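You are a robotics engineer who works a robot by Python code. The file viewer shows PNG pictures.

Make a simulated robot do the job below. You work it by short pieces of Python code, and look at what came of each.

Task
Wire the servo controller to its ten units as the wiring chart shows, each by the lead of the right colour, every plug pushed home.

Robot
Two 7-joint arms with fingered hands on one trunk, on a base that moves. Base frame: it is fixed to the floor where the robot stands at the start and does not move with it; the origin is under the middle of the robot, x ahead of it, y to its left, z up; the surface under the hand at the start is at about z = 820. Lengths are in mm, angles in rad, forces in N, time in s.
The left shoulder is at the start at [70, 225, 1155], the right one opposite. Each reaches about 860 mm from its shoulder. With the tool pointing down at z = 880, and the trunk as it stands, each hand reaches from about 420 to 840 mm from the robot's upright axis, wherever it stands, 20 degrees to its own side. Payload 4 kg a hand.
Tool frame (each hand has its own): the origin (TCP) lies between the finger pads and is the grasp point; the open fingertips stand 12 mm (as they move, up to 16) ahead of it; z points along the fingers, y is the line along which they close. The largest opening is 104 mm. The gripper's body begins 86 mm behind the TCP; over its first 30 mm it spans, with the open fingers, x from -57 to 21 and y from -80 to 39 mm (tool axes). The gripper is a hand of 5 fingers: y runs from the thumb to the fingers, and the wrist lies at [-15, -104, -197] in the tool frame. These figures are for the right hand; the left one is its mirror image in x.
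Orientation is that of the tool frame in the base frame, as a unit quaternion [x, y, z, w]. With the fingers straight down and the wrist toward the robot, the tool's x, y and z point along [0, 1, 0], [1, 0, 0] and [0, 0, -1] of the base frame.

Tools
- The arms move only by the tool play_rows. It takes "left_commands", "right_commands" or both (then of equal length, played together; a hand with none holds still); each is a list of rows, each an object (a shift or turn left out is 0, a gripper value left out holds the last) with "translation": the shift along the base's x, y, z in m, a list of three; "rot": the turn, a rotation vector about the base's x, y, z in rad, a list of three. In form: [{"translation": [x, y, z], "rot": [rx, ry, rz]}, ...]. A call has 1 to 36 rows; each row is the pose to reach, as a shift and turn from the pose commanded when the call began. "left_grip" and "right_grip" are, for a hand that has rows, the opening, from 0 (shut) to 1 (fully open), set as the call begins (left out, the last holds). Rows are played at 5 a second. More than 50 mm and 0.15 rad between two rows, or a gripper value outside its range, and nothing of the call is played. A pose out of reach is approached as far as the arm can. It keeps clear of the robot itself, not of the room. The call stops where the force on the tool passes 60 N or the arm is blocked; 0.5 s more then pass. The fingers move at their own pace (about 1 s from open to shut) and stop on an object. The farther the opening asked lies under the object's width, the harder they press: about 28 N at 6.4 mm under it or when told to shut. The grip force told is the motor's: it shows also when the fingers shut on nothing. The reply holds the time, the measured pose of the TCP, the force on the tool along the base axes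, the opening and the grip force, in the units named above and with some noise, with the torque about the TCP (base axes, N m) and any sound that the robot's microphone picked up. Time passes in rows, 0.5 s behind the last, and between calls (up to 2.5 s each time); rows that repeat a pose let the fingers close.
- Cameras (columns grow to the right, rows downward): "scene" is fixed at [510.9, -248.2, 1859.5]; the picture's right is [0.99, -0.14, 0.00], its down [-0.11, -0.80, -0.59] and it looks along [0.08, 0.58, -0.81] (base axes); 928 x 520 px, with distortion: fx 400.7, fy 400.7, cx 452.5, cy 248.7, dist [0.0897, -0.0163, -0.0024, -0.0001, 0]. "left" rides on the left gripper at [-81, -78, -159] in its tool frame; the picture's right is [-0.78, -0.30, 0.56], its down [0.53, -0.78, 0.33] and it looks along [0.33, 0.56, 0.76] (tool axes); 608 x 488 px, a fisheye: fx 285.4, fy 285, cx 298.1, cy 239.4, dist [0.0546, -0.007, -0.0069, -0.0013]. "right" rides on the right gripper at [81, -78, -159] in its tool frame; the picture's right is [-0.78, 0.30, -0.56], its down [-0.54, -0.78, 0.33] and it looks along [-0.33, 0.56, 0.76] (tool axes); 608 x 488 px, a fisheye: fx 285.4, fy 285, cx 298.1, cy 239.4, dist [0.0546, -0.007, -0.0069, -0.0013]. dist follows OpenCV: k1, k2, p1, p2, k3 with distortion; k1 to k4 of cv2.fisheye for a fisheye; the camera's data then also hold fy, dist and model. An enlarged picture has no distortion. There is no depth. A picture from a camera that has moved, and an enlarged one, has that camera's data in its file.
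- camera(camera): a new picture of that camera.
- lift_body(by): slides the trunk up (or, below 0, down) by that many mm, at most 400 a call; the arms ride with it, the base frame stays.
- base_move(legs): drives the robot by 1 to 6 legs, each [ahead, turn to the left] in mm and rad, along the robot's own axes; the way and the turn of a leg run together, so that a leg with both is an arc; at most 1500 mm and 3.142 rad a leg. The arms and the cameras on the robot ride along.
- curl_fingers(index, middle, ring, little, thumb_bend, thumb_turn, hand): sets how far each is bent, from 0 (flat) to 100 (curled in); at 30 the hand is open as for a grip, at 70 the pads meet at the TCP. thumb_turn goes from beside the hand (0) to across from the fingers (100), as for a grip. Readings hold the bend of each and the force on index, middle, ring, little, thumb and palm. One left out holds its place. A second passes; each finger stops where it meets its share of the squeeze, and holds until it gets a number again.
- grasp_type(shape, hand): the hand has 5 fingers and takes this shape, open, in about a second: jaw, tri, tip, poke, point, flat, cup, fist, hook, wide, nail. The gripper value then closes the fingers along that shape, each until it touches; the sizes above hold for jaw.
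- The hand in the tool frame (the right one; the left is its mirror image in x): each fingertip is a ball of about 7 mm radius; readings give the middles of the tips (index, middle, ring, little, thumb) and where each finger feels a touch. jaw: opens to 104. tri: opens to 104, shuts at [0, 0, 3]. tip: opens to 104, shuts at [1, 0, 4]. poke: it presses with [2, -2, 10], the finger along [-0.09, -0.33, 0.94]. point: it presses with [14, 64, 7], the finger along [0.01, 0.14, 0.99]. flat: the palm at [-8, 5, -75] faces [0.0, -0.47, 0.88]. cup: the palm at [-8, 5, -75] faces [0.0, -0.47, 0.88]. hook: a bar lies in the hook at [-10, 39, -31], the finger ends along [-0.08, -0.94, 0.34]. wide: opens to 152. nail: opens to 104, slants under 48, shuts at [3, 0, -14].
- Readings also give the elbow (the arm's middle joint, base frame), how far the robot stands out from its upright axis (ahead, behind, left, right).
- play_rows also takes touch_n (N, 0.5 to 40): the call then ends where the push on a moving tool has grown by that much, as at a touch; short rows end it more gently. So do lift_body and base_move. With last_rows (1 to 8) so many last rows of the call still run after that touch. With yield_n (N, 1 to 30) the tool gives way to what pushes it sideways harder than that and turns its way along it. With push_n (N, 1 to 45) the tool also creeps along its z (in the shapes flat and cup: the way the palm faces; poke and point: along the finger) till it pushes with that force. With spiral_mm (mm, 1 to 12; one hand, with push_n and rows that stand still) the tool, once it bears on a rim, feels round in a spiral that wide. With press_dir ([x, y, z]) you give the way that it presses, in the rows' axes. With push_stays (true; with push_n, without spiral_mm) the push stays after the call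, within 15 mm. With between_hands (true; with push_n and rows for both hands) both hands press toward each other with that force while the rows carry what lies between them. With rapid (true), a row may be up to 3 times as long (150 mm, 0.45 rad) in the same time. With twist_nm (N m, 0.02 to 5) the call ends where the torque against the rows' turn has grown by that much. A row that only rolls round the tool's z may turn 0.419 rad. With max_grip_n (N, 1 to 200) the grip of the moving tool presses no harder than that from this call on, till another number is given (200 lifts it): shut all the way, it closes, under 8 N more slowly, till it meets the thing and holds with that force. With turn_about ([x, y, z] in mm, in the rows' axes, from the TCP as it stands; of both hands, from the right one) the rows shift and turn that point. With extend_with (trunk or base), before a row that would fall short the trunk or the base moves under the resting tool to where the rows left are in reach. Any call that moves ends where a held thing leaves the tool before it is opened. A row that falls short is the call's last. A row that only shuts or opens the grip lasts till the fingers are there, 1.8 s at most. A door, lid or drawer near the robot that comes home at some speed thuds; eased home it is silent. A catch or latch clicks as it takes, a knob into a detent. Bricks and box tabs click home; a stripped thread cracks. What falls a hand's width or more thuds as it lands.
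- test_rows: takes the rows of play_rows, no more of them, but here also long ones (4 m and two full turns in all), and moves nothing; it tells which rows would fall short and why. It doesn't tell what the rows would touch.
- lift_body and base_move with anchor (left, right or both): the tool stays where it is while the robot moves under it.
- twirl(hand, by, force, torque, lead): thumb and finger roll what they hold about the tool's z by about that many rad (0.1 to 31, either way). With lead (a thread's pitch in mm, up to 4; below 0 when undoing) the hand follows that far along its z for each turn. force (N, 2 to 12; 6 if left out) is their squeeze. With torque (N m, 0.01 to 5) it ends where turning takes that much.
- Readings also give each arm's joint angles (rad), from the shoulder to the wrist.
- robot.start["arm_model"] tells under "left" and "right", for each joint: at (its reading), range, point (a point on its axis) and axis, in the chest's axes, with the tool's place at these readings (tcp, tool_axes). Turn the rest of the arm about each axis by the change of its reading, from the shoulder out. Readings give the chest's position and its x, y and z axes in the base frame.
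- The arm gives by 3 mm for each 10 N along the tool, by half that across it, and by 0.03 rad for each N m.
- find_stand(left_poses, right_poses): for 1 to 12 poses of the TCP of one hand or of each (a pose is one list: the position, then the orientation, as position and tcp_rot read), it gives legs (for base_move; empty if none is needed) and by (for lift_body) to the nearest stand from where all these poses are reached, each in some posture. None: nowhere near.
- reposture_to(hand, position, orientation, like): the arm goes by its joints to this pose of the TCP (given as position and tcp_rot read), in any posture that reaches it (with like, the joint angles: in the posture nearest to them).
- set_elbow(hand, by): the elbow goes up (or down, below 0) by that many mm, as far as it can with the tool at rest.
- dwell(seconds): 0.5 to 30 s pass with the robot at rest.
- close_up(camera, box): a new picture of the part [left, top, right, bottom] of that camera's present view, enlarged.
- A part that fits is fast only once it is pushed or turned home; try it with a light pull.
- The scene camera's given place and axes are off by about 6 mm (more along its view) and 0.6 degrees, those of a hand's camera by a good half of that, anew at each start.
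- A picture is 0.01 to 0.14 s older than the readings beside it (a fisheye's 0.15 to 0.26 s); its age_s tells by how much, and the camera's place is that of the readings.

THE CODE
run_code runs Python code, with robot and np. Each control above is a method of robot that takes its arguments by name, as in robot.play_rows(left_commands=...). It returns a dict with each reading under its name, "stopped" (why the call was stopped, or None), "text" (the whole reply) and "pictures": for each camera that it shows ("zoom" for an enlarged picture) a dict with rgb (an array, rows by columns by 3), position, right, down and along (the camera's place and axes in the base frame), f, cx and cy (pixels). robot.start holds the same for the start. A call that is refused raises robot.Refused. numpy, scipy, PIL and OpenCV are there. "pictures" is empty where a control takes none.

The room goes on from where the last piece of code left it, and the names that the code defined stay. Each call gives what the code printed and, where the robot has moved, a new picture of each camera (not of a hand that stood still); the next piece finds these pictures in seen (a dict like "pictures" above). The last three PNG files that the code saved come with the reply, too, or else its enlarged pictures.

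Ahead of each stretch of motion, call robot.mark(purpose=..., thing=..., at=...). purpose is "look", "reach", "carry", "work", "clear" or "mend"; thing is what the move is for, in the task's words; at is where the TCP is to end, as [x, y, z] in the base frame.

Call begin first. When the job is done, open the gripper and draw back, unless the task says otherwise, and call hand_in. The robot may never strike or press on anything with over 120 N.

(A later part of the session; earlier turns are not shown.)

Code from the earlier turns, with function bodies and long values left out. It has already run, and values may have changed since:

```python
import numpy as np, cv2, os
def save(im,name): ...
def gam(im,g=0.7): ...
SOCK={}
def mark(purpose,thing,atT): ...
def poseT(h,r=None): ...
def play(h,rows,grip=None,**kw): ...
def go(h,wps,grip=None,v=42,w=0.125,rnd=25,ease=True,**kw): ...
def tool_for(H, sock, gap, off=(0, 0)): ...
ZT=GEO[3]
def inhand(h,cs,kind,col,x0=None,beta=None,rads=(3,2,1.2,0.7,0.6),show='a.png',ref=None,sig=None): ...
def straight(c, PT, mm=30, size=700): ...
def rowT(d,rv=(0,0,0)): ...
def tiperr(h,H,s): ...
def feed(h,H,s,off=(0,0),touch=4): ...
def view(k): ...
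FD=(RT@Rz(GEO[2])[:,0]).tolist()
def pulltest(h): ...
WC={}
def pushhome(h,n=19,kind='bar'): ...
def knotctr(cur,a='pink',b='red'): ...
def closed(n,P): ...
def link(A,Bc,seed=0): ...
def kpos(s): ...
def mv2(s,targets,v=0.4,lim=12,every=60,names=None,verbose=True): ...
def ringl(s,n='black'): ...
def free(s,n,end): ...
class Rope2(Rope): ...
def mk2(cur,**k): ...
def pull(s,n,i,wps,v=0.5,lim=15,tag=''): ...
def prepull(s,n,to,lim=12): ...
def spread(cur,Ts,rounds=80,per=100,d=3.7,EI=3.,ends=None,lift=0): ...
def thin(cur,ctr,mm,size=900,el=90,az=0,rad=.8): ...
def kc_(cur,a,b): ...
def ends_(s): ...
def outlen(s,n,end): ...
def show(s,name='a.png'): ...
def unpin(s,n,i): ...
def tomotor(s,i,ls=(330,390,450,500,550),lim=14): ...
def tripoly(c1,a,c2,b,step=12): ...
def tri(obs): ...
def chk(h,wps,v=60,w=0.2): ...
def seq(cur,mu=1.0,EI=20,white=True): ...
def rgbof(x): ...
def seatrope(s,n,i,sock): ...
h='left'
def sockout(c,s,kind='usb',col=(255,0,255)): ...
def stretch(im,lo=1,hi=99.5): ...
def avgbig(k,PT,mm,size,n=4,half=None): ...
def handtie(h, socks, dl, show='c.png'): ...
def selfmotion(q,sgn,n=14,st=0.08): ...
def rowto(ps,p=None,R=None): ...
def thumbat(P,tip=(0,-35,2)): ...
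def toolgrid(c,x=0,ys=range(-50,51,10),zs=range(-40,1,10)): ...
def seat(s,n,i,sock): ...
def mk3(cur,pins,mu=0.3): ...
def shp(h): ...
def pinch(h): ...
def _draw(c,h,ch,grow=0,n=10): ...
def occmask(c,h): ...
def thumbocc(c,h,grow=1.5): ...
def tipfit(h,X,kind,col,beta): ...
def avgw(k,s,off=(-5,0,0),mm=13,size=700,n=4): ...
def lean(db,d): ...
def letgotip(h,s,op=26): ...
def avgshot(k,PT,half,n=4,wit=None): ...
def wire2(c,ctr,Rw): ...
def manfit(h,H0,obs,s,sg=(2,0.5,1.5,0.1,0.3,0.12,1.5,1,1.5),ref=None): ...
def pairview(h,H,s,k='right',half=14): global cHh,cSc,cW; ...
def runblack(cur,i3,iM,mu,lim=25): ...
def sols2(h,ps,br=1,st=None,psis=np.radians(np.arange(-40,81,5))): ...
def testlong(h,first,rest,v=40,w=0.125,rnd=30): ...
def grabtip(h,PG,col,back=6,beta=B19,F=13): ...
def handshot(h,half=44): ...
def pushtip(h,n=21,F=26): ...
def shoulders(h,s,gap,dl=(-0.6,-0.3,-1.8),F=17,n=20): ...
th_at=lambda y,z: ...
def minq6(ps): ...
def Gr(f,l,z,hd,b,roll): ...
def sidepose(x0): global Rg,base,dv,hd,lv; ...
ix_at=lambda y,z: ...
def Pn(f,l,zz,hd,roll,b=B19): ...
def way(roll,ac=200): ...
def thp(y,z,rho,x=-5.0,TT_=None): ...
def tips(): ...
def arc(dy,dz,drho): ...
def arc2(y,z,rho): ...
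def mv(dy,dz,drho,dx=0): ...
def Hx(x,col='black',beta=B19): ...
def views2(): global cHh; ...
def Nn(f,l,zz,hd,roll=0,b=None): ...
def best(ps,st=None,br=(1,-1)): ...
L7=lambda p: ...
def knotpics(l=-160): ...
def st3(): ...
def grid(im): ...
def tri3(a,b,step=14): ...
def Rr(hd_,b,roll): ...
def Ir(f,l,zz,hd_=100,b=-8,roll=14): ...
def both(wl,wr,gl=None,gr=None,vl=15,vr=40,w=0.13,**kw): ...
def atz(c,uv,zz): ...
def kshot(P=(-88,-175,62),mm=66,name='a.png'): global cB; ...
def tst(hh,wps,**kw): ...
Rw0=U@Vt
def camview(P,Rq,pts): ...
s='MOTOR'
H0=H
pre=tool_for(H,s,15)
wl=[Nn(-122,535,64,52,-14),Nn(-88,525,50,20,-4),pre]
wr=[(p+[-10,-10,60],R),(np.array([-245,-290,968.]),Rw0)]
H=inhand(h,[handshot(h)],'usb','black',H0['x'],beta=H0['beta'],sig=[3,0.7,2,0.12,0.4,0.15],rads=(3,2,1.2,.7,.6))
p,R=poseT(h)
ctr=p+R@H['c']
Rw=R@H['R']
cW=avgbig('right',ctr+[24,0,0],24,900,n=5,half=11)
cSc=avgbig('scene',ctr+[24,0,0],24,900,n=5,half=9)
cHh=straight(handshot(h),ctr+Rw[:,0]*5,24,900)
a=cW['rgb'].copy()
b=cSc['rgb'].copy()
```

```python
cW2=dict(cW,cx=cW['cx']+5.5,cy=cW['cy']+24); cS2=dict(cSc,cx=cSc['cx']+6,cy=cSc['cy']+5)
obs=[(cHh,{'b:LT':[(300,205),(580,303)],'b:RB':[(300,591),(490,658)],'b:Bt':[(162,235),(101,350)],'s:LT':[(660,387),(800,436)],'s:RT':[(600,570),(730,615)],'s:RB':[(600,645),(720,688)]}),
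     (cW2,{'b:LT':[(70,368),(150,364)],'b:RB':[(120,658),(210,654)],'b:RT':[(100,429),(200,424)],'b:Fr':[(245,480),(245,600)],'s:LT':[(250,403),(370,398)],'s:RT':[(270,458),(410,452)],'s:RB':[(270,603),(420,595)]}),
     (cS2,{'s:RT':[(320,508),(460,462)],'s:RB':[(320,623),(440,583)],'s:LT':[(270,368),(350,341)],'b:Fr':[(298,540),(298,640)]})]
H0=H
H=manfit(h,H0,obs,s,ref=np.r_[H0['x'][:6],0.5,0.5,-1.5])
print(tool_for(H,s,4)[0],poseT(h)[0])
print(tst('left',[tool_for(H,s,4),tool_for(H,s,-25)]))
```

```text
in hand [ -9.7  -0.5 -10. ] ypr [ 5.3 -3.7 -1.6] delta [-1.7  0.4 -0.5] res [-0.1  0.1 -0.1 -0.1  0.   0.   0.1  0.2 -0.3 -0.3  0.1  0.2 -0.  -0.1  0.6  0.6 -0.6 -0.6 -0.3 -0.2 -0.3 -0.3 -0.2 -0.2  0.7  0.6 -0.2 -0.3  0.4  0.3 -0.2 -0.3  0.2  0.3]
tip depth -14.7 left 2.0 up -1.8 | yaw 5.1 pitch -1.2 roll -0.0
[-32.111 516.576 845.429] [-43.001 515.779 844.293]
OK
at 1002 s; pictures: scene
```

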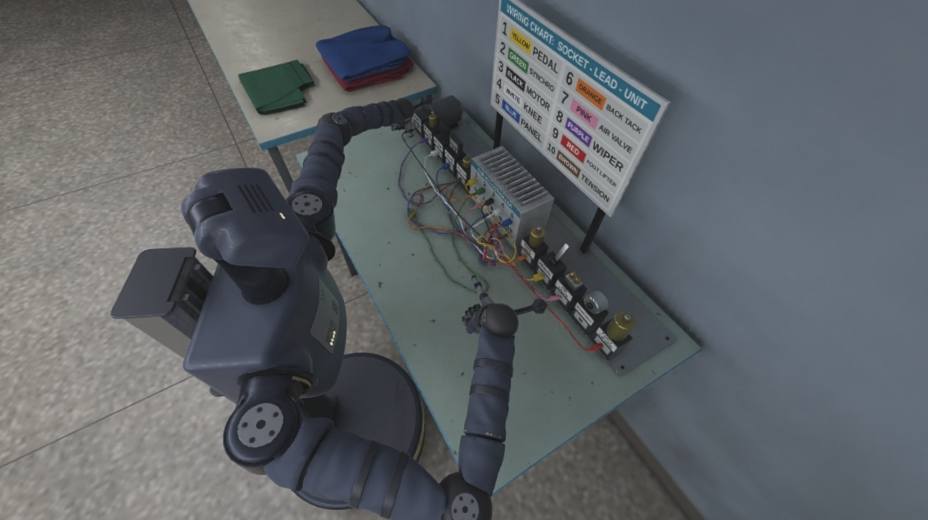

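```python
Pt,Rt=tool_for(H,s,3)
mark('carry','black plug to MOTOR',Pt)
r=go(h,[(Pt,Rt)],v=5,w=0.035)
def three(H,s,sh=((5.5,24),(6,5))):
    global cW,cSc,cHh
    view(h); p,R=poseT(h); ctr=p+R@H['c']; Rw=R@H['R']
    cW=avgbig('right',SOCK[s]+[-12,0,0],24,900,n=4,half=11); cSc=avgbig('scene',SOCK[s]+[-12,0,0],24,900,n=4,half=9)
    cW=dict(cW,cx=cW['cx']+sh[0][0],cy=cW['cy']+sh[0][1]); cSc=dict(cSc,cx=cSc['cx']+sh[1][0],cy=cSc['cy']+sh[1][1])
    c0=p+R@(H['x'][:3]); cHh=straight(handshot(h),c0+Rw[:,0]*5,24,900); cHh['rgb']=stretch(gam(cHh['rgb'],0.7)).copy()
    a=wire2(cW,ctr,Rw); sockout(dict(cW,rgb=a),s); b=wire2(cSc,ctr,Rw); sockout(dict(cSc,rgb=b),s)
    save(grid(a),'a.png'); save(grid(b),'b.png'); save(grid(wire2(cHh,c0,Rw)),'c.png'); tiperr(h,H,s)
three(H,s)
```

```text
t1003.9 left at [-32.2 515.5 846.3] F(tab) [-0.1 -1.8  0.6] open 10.1 grip 27.8 q [ 1.38  1.55 -1.93  0.76 -1.86  0.82 -1.62] | stopped: None | left_touch: [[-1.1, 6.7, -10.5], -, -, -, [-1.3, -9.7, -10.1]] ; left joints allow a turn about the tool's z of: [0.524, -0.349]
tip depth -4.0 left -0.8 up 0.2 | yaw 0.0 pitch 0.1 roll 0.2
at 1004 s; pictures: scene, left, a.png, b.png, c.png
```

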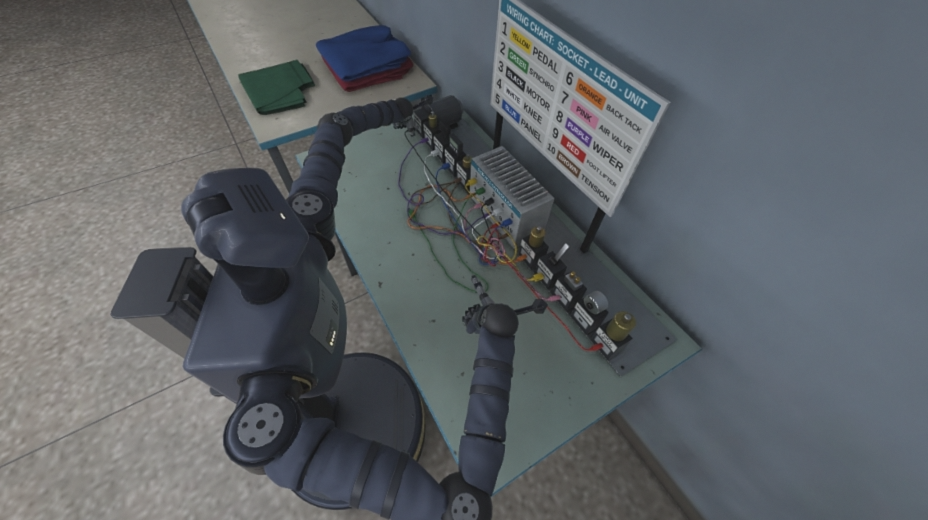

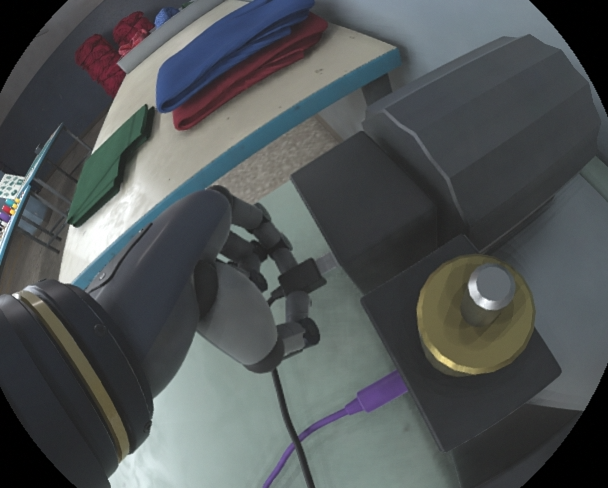

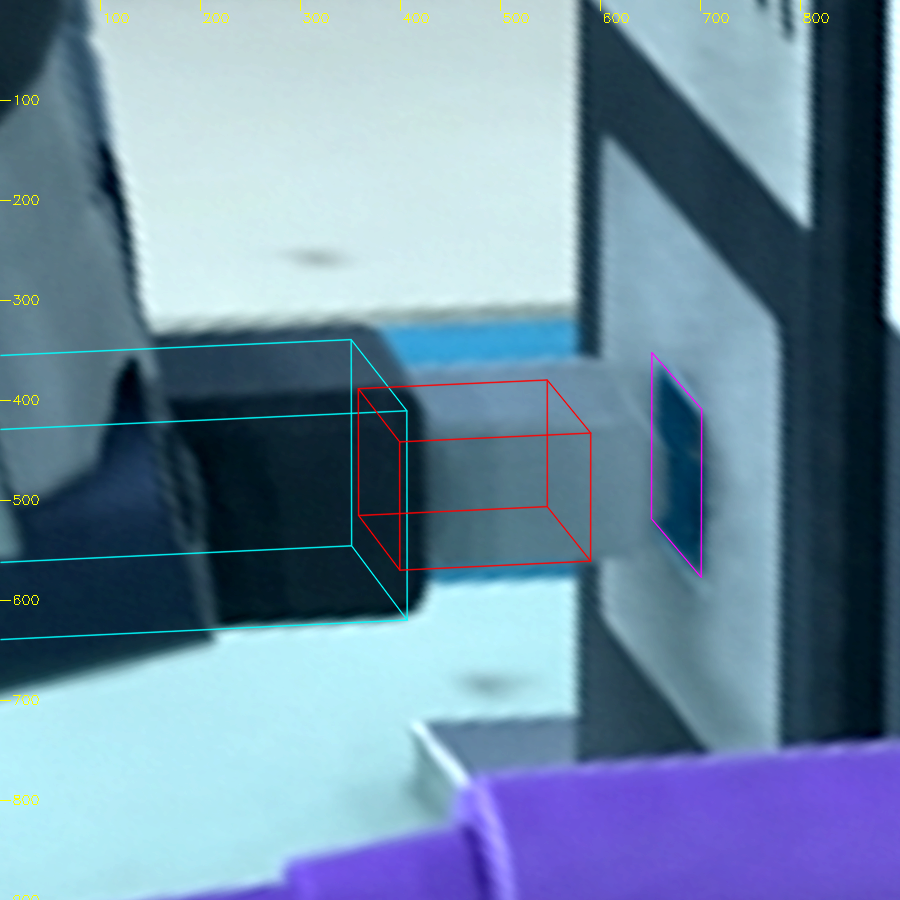

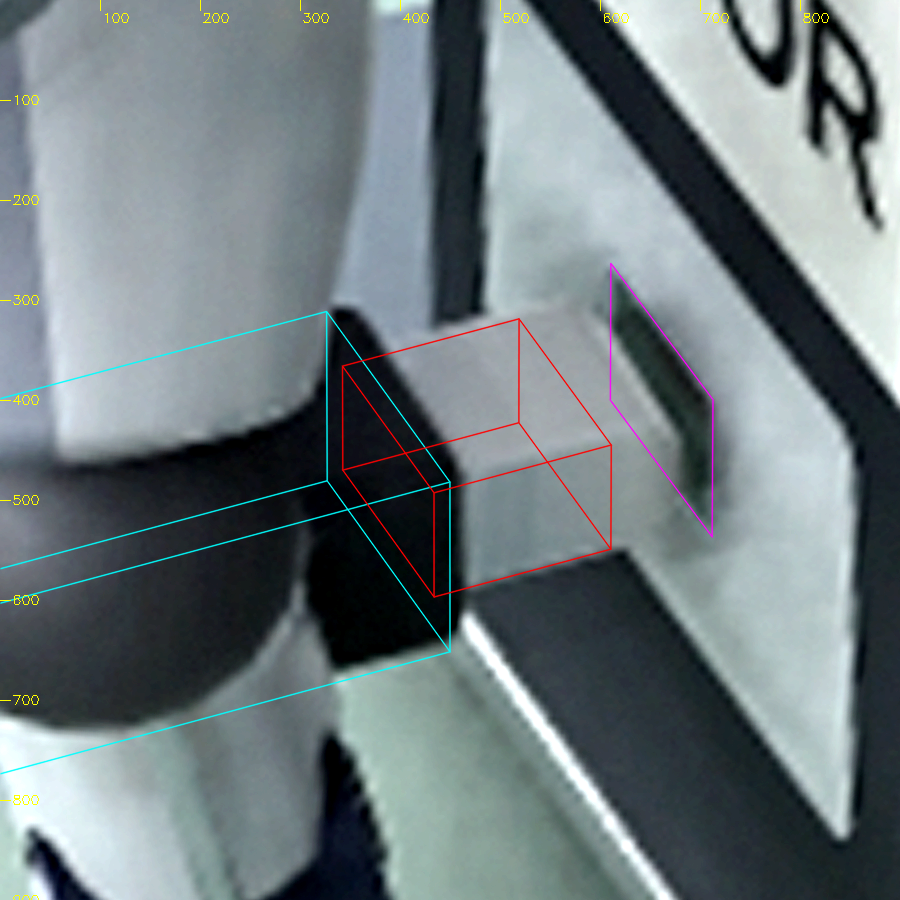

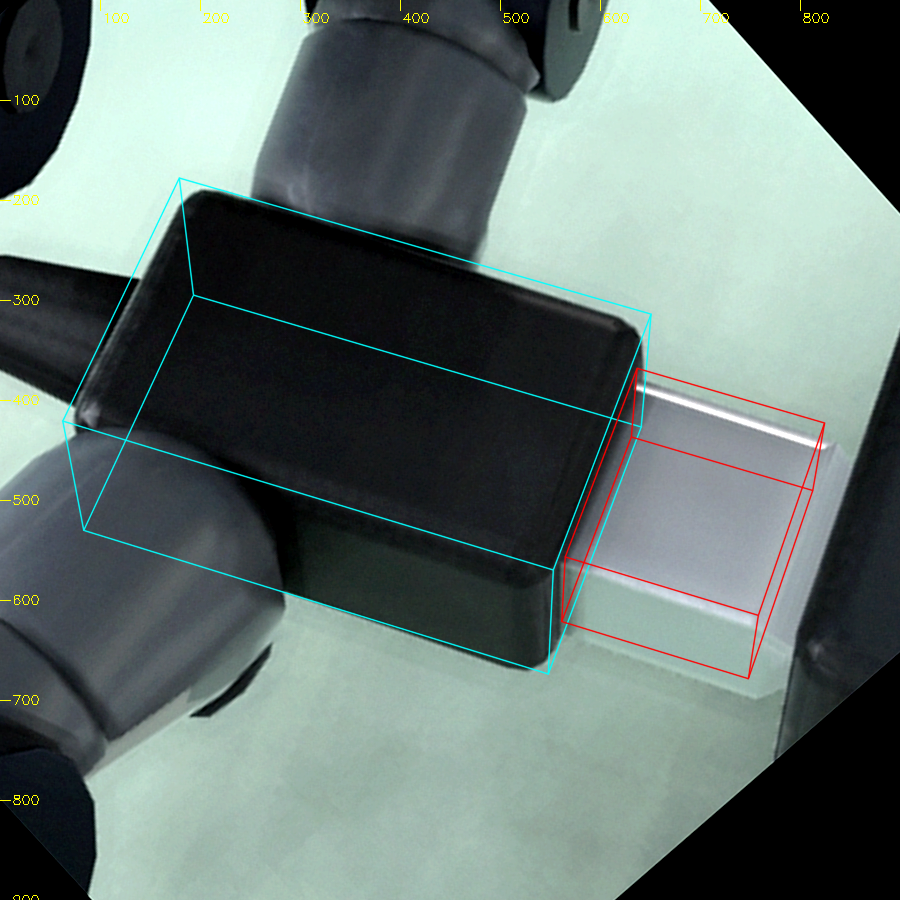

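```python
cW2=dict(cW,cx=cW['cx']+3,cy=cW['cy']+5); cS2=dict(cSc,cx=cSc['cx']+2,cy=cSc['cy']+4)
obs=[(cHh,{'b:LT':[(300,214),(580,300)],'b:RB':[(300,601),(500,664)],'b:Bt':[(160,240),(100,362)],'s:LT':[(660,388),(800,435)],'s:RT':[(600,572),(740,614)],'s:RB':[(610,650),(740,692)]}),
     (cW2,{'b:LT':[(200,329),(340,324)],'b:RB':[(240,626),(390,618)],'b:RT':[(200,397),(380,391)],'b:Fr':[(428,450),(428,570)],'s:LT':[(430,365),(560,360)],'s:RT':[(450,420),(590,413)],'s:RB':[(450,563),(590,556)]}),
     (cS2,{'s:RT':[(490,468),(630,432)],'s:RB':[(490,584),(610,551)],'s:LT':[(410,338),(540,303)],'b:Fr':[(467,510),(467,600)],'b:RB':[(350,667),(430,646)]})]
H1=manfit(h,H,obs,s,ref=np.r_[H['x'][:6],-0.5,0.6,-1.0],sg=(2,0.5,1.5,0.1,0.3,0.12,1.5,0.6,1.5))
handtie(h,['WIPER'],H1['delta'])
```

```text
in hand [-9.8 -0.7 -9.9] ypr [ 3.8 -4.1 -1.2] delta [-0.4  0.6  0.6] res [-0.1 -0.1  0.1 -0.1 -0.1  0.   0.2  0.4 -0.3 -0.5  0.2  0.2 -0.2 -0.1  0.7  0.7 -0.5 -0.4  0.1  0.1 -0.3 -0.2 -0.3 -0.3  0.5  0.5 -0.1 -0.2  0.5  0.4 -0.1 -0.2 -0.1 -0.1 -0.1 -0.1]
tip depth -2.6 left -1.6 up 1.4 | yaw -1.4 pitch 0.4 roll 0.5
WIPER hand delta [0.  1.3 0.6] sd [0.1 0.  0.3]
at 1004 s; pictures: c.png
```

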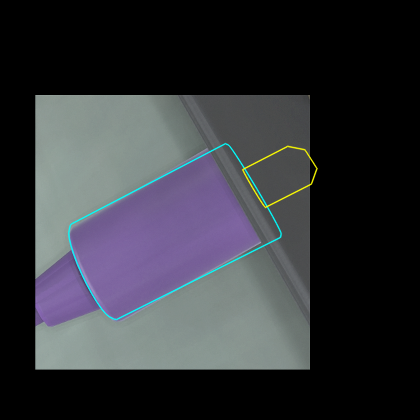

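```python
p,R=poseT(h); H=dict(H1); H['delta']=np.array([-0.4,1.2,0.45]); H['c']=H1['x'][:3]+R.T@H['delta']; tiperr(h,H,s)
mark('work','black plug into MOTOR',tool_for(H,s,-12.3)[0])
e=feed(h,H,s,touch=3)
three(H,s,sh=((8.5,29),(8,9)))
```

```text
tip depth -2.6 left -1.0 up 1.2 | yaw -1.4 pitch 0.4 roll 0.5
t1005.9 left at [-26.2 518.2 844.8] F(tab) [-0.2 -1.9 -0.3] open 9.6 grip 27.6 q [ 1.36  1.51 -1.93  0.68 -1.8   0.83 -1.64] | stopped: stopped in row 7 (left hand): the force on the tool changed by as much as was asked; the commanded pose now lies on the row's line, as far along as the tool got | left_touch: [[-2.3, 8.1, -8.4], -, -, -, [-0.6, -10.0, -9.6]] ; left joints allow a turn about the tool's z of: [0.524, -0.349] ; stopped in row 7 (left hand): the force on the tool changed by as much as was asked; the commanded pose now lies on the row's line, as far along as the tool got
tip depth 3.3 left 2.5 up 0.3 | yaw 0.2 pitch 0.1 roll 0.1
tip depth 3.1 left 1.4 up 0.5 | yaw 0.2 pitch 0.1 roll 0.1
at 1006 s; pictures: scene, left, a.png, b.png, c.png
```

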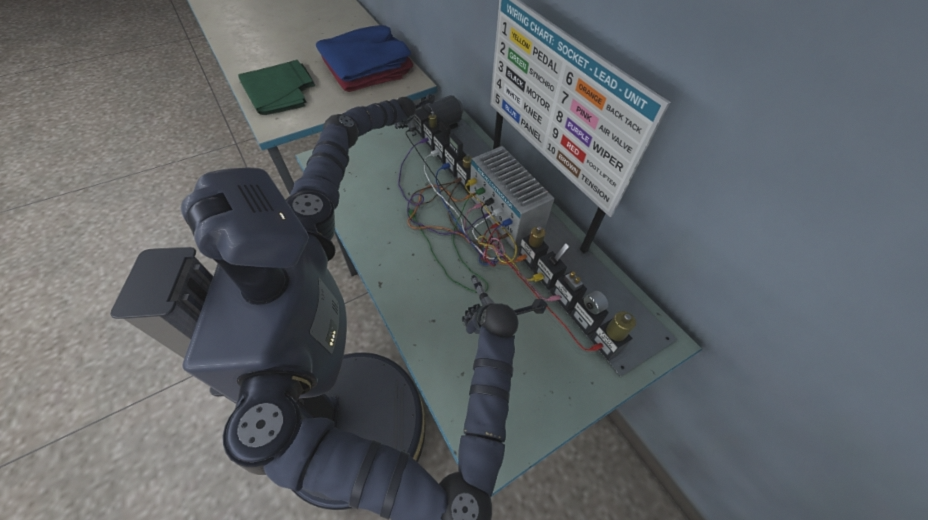

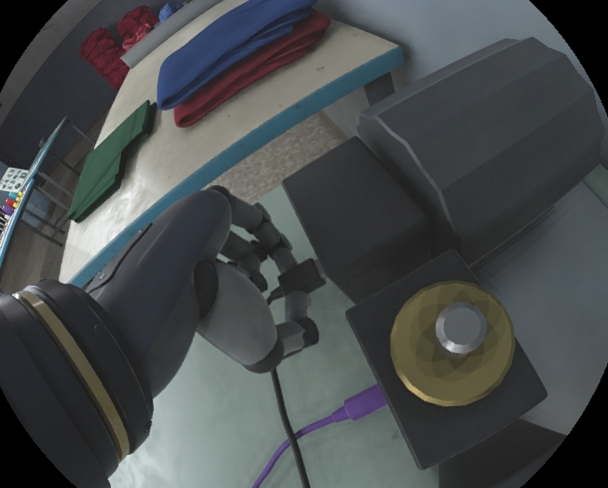

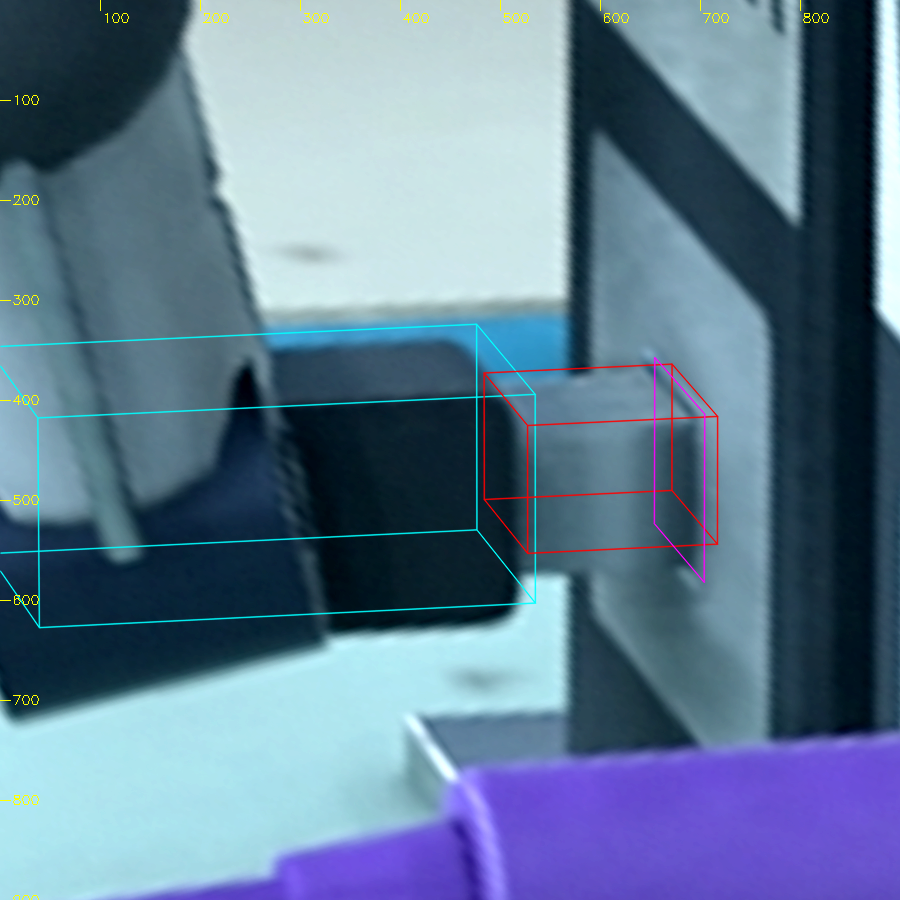

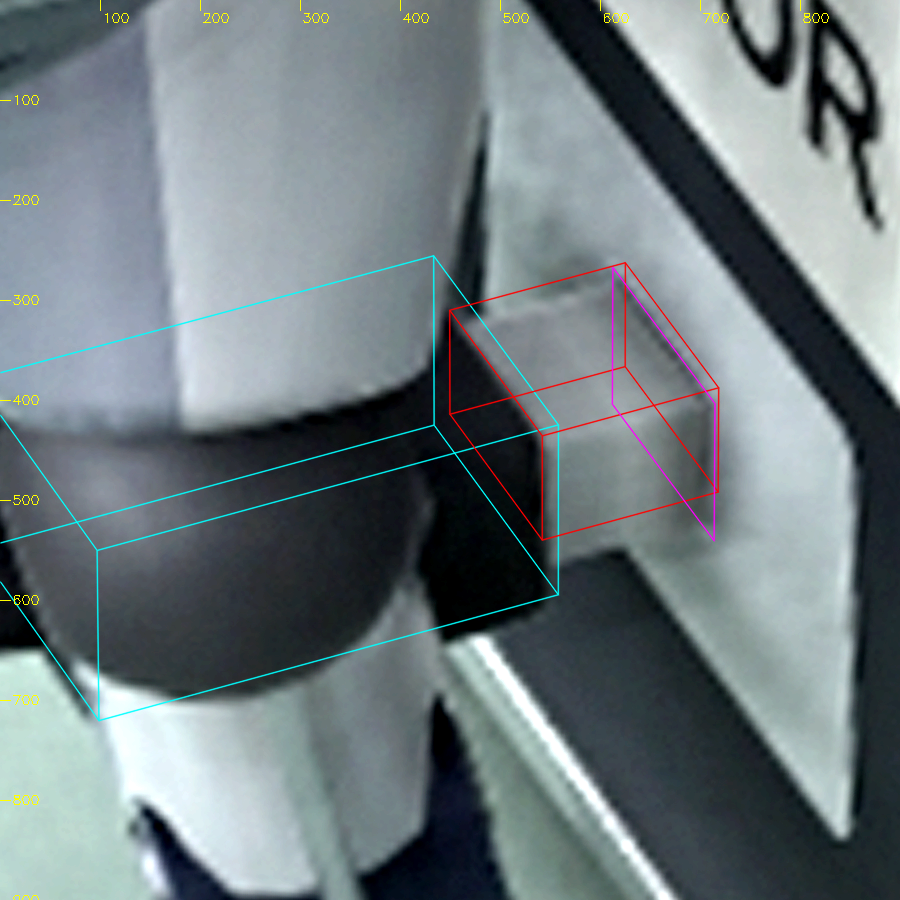

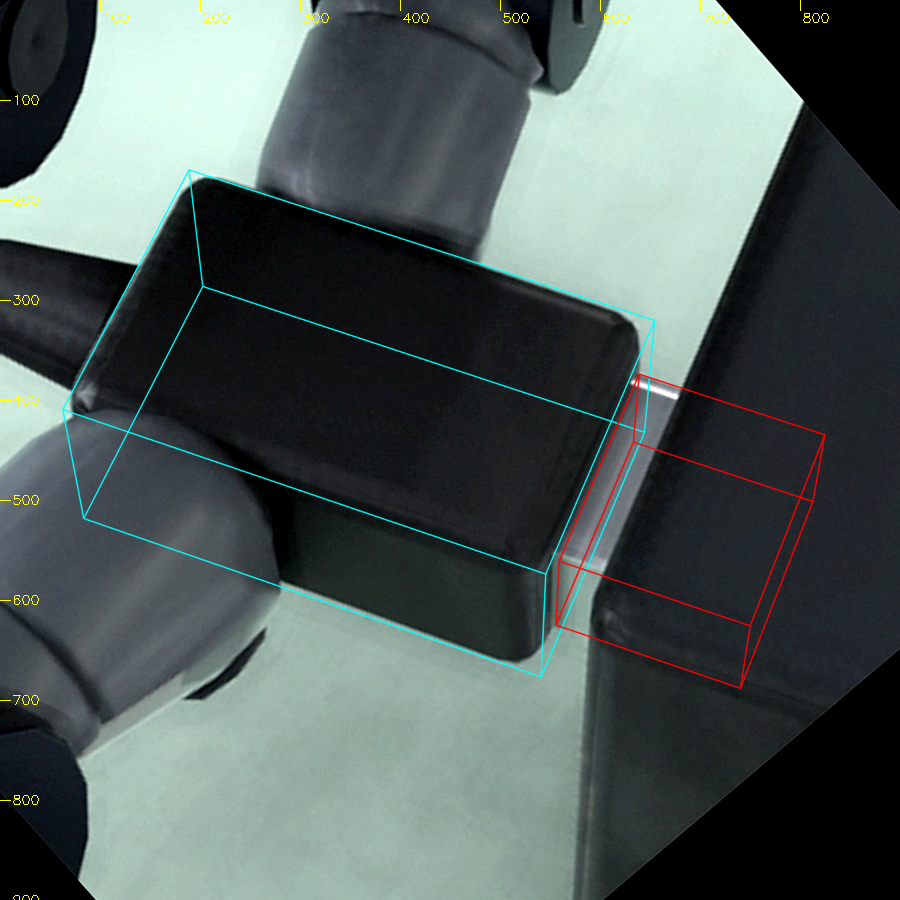

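```python
print(tst('left',[(poseT(h)[0]+[24,0,0],poseT(h)[1])]))
sn,d=pushhome(h,n=21,kind='usb')
three(H,s,sh=((8.5,29),(8,9)))
```

```text
OK
t1008.2 left at [-12.9 519.1 847.8] F(tab) [-19.1  -9.8  -0.7] open 9.1 grip 28.0 q [ 1.3   1.4  -1.93  0.51 -1.68  0.82 -1.74] | stopped: None | left_mean force: [-14.17, -16.05, -0.73] ; left_touch: [[-0.2, 7.7, -8.9], -, -, -, [2.8, -9.7, -14.6]] ; right_mean force: [-0.07, -0.09, -0.2] ; left joints allow a turn about the tool's z of: [0.524, 0.0]
push: went [13.5  1.9  2.9] snap False
tip depth 17.5 left 3.0 up 2.7 | yaw 0.5 pitch -0.0 roll 0.5
at 1008 s; pictures: scene, left, a.png, b.png, c.png
```

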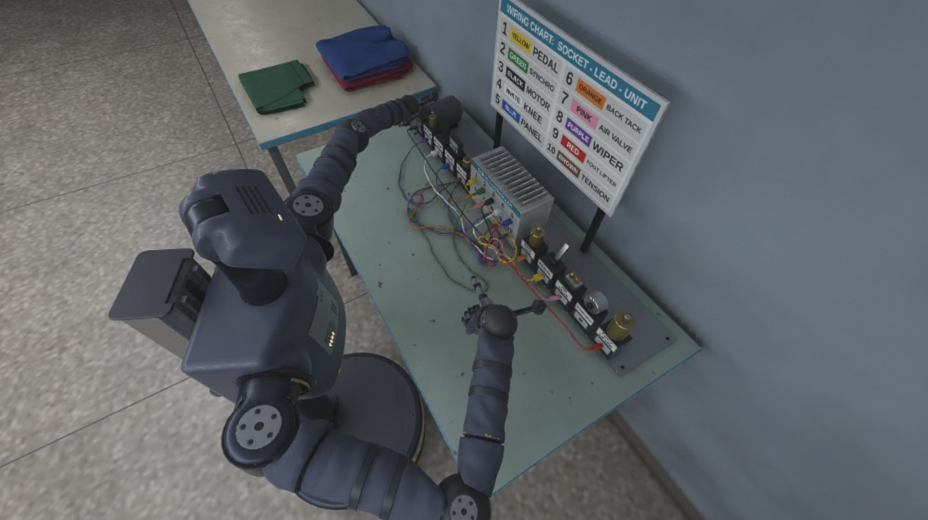

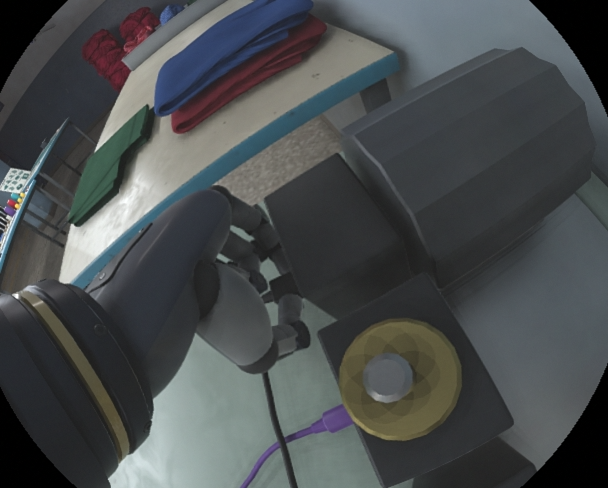

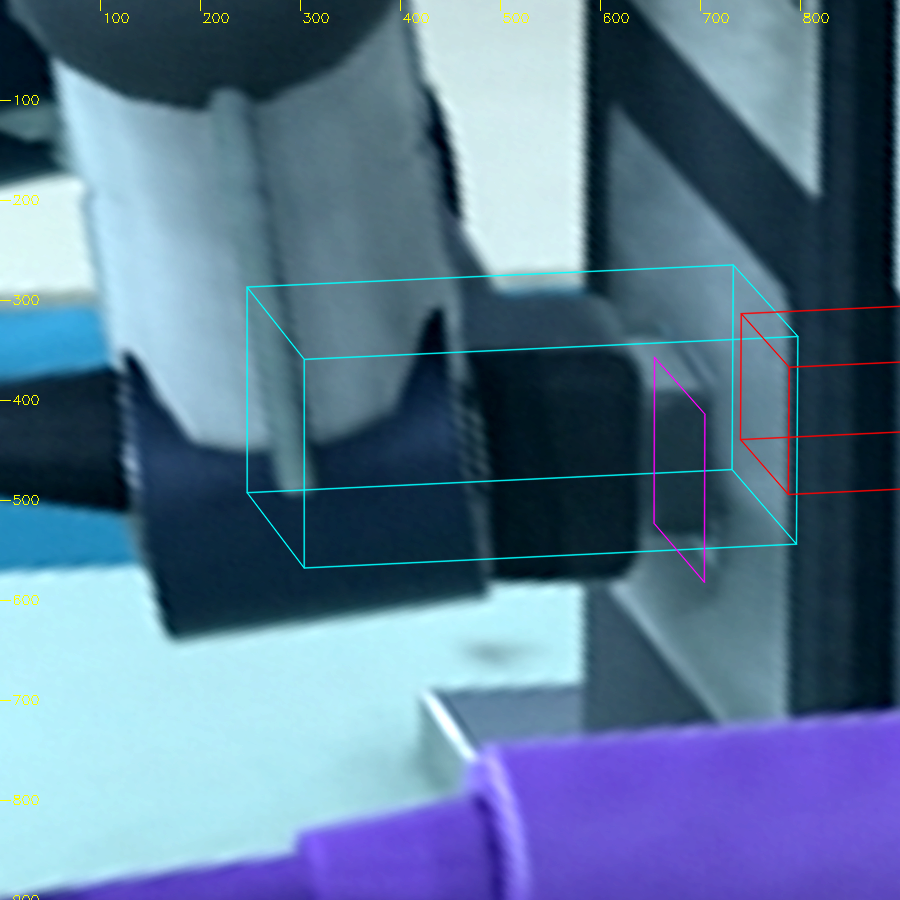

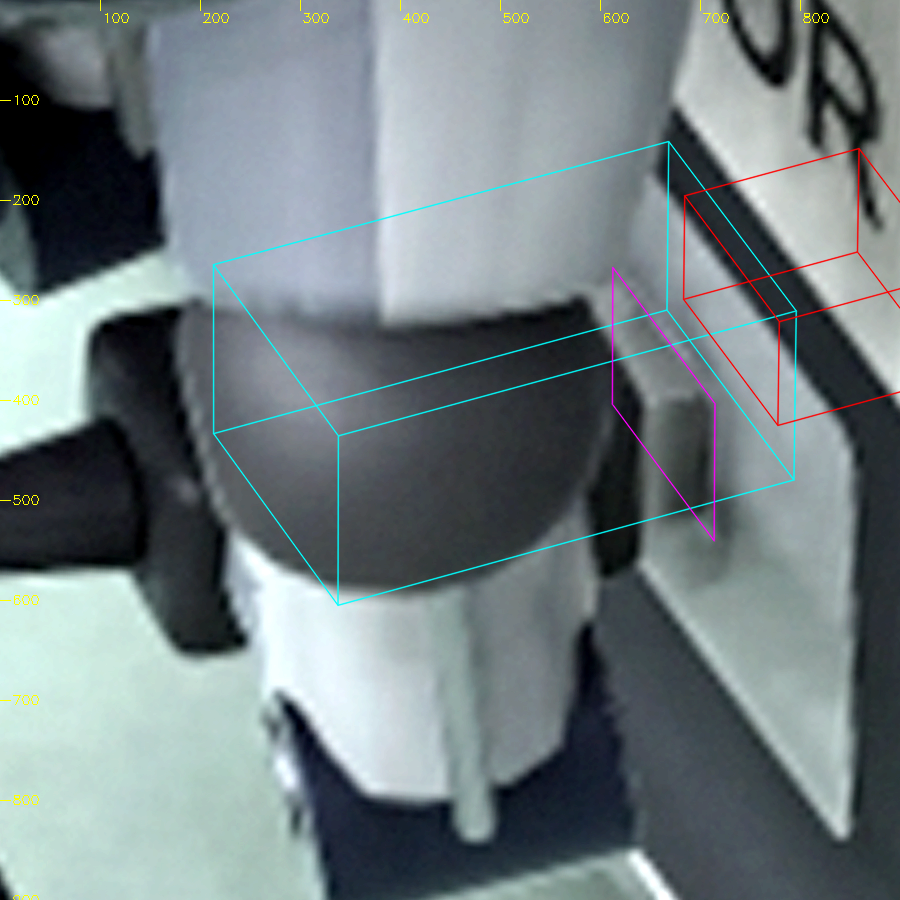

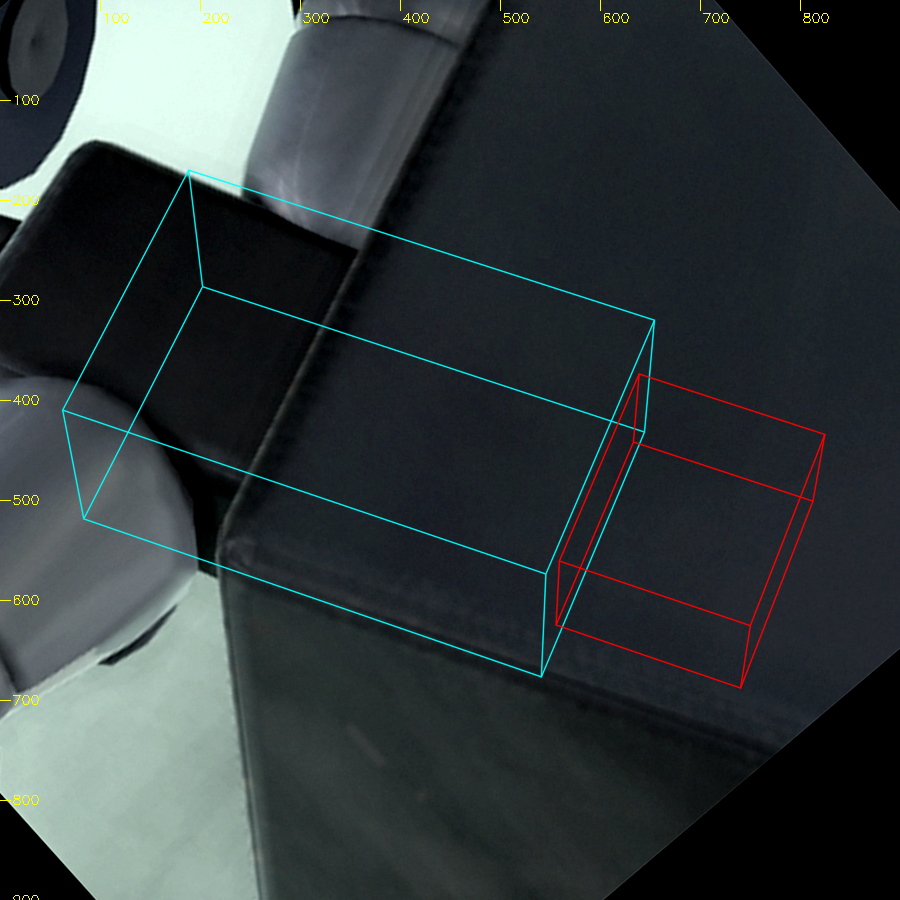

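```python
p0=poseT(h)[0]
r=play(h,[rowT(d) for d in [(-2,-1.5,-0.8),(-2,-3,-1.6),(-1,-4,-2.2),(0,-4,-2.2)]+[(1,-4,-2.2)]*6],push_n=21,press_dir=FD); print((poseT(h)[0]-p0).round(1))
three(H,s,sh=((8.5,29),(8,9)))
```

```text
t1010.4 left at [ -8.3 517.  845.2] F(tab) [-20.5  -5.    1.7] open 9.2 grip 28.0 q [ 1.28  1.38 -1.92  0.47 -1.65  0.82 -1.75] | stopped: None | left_mean force: [-17.57, -13.63, 1.55] ; left_touch: [[-0.8, 7.3, -10.9], -, -, -, [3.1, -9.7, -13.1]] ; right_mean force: [-0.32, -0.09, -0.07] ; left joints allow a turn about the tool's z of: [0.524, 0.0] ; heard: snap
[ 3.7 -1.5 -2. ]
tip depth 20.8 left 1.9 up 1.5 | yaw 0.8 pitch -0.0 roll 0.5
at 1010 s; pictures: scene, left, a.png, b.png, c.png
```

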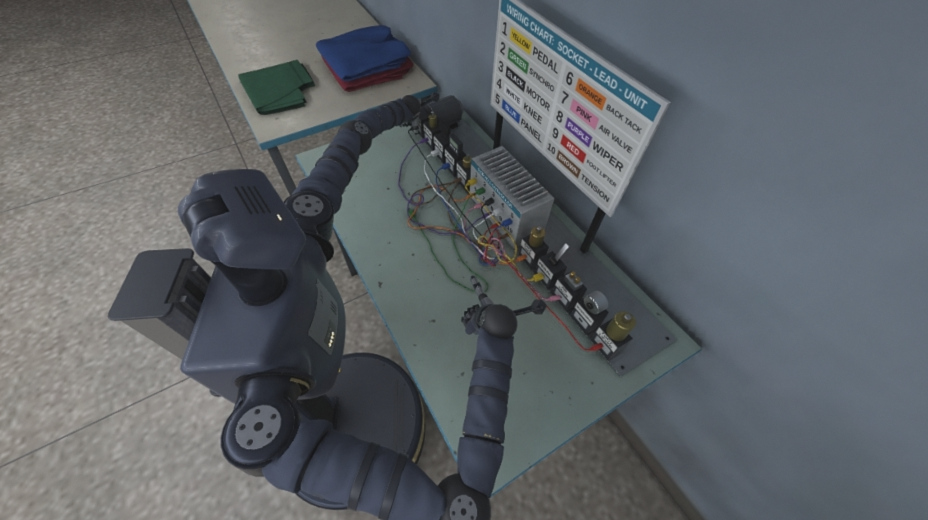

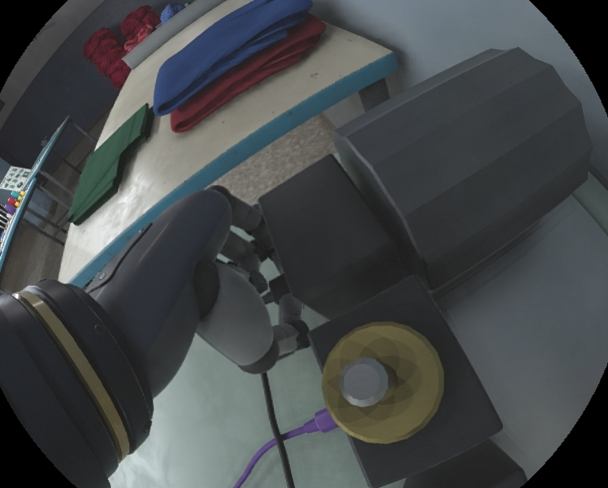

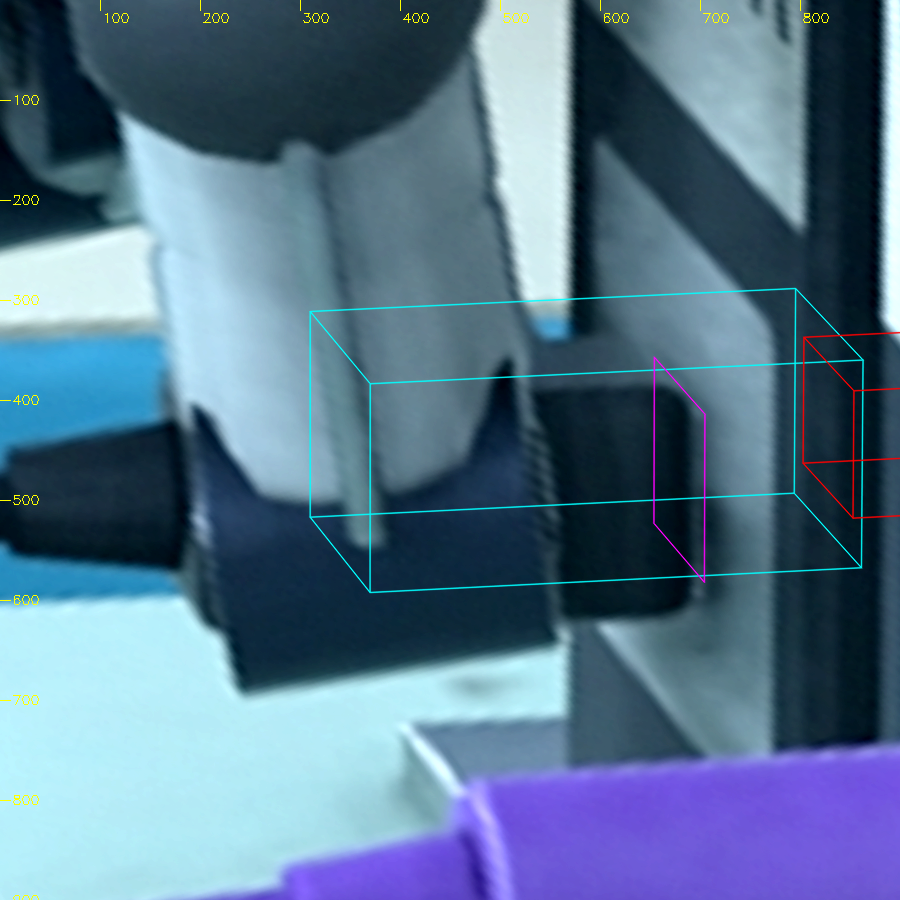

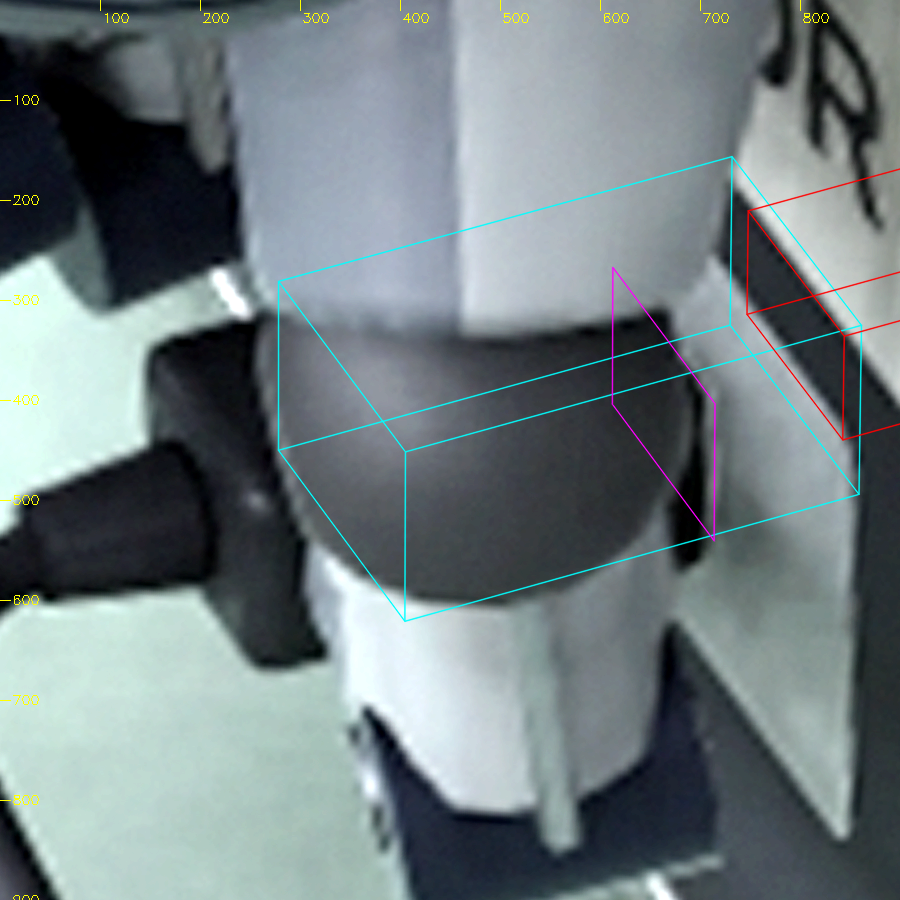

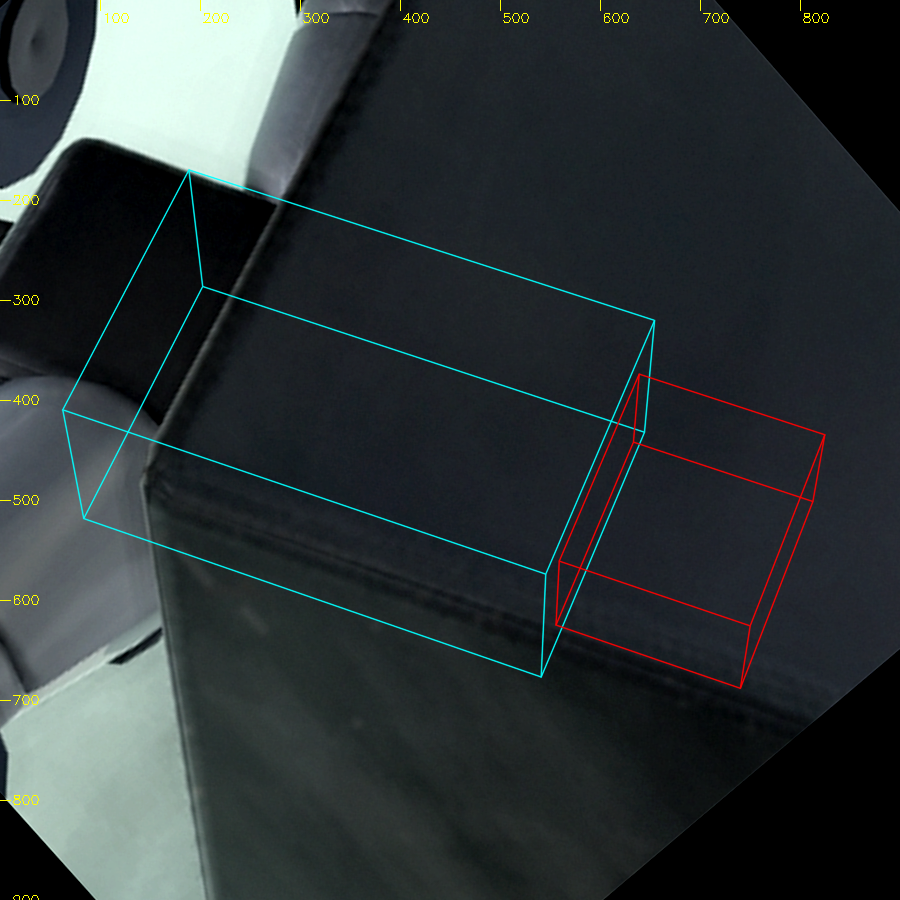

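```python
d=pulltest(h)
cW=avgbig('right',SOCK[s]+[-12,0,0],30,700,n=3,half=11); 
c1=avgbig('scene',[-180,130,ZT+10],130,1100,n=3); c2=avgbig('right',[-190,130,ZT+10],110,1100,n=3)
save(cW['rgb'],'a.png'); save(grid(c1['rgb']),'b.png'); save(grid(c2['rgb']),'c.png')
```

```text
t1012.1 left at [-14.9 514.9 843.8] F(tab) [6.6 2.8 3.5] open 9.8 grip 28.1 q [ 1.34  1.46 -1.92  0.61 -1.76  0.83 -1.67] | stopped: None | left_mean force: [1.17, 3.05, 3.19] ; left_touch: [[-2.5, 7.7, -8.8], -, -, -, [-1.2, -9.0, -12.2]] ; right_mean force: [-0.04, 0.15, -0.16] ; left joints allow a turn about the tool's z of: [0.524, -0.175]
pull: went [-6.1 -2.3 -2.3]
at 1012 s; pictures: scene, right, left, a.png, b.png, c.png
```

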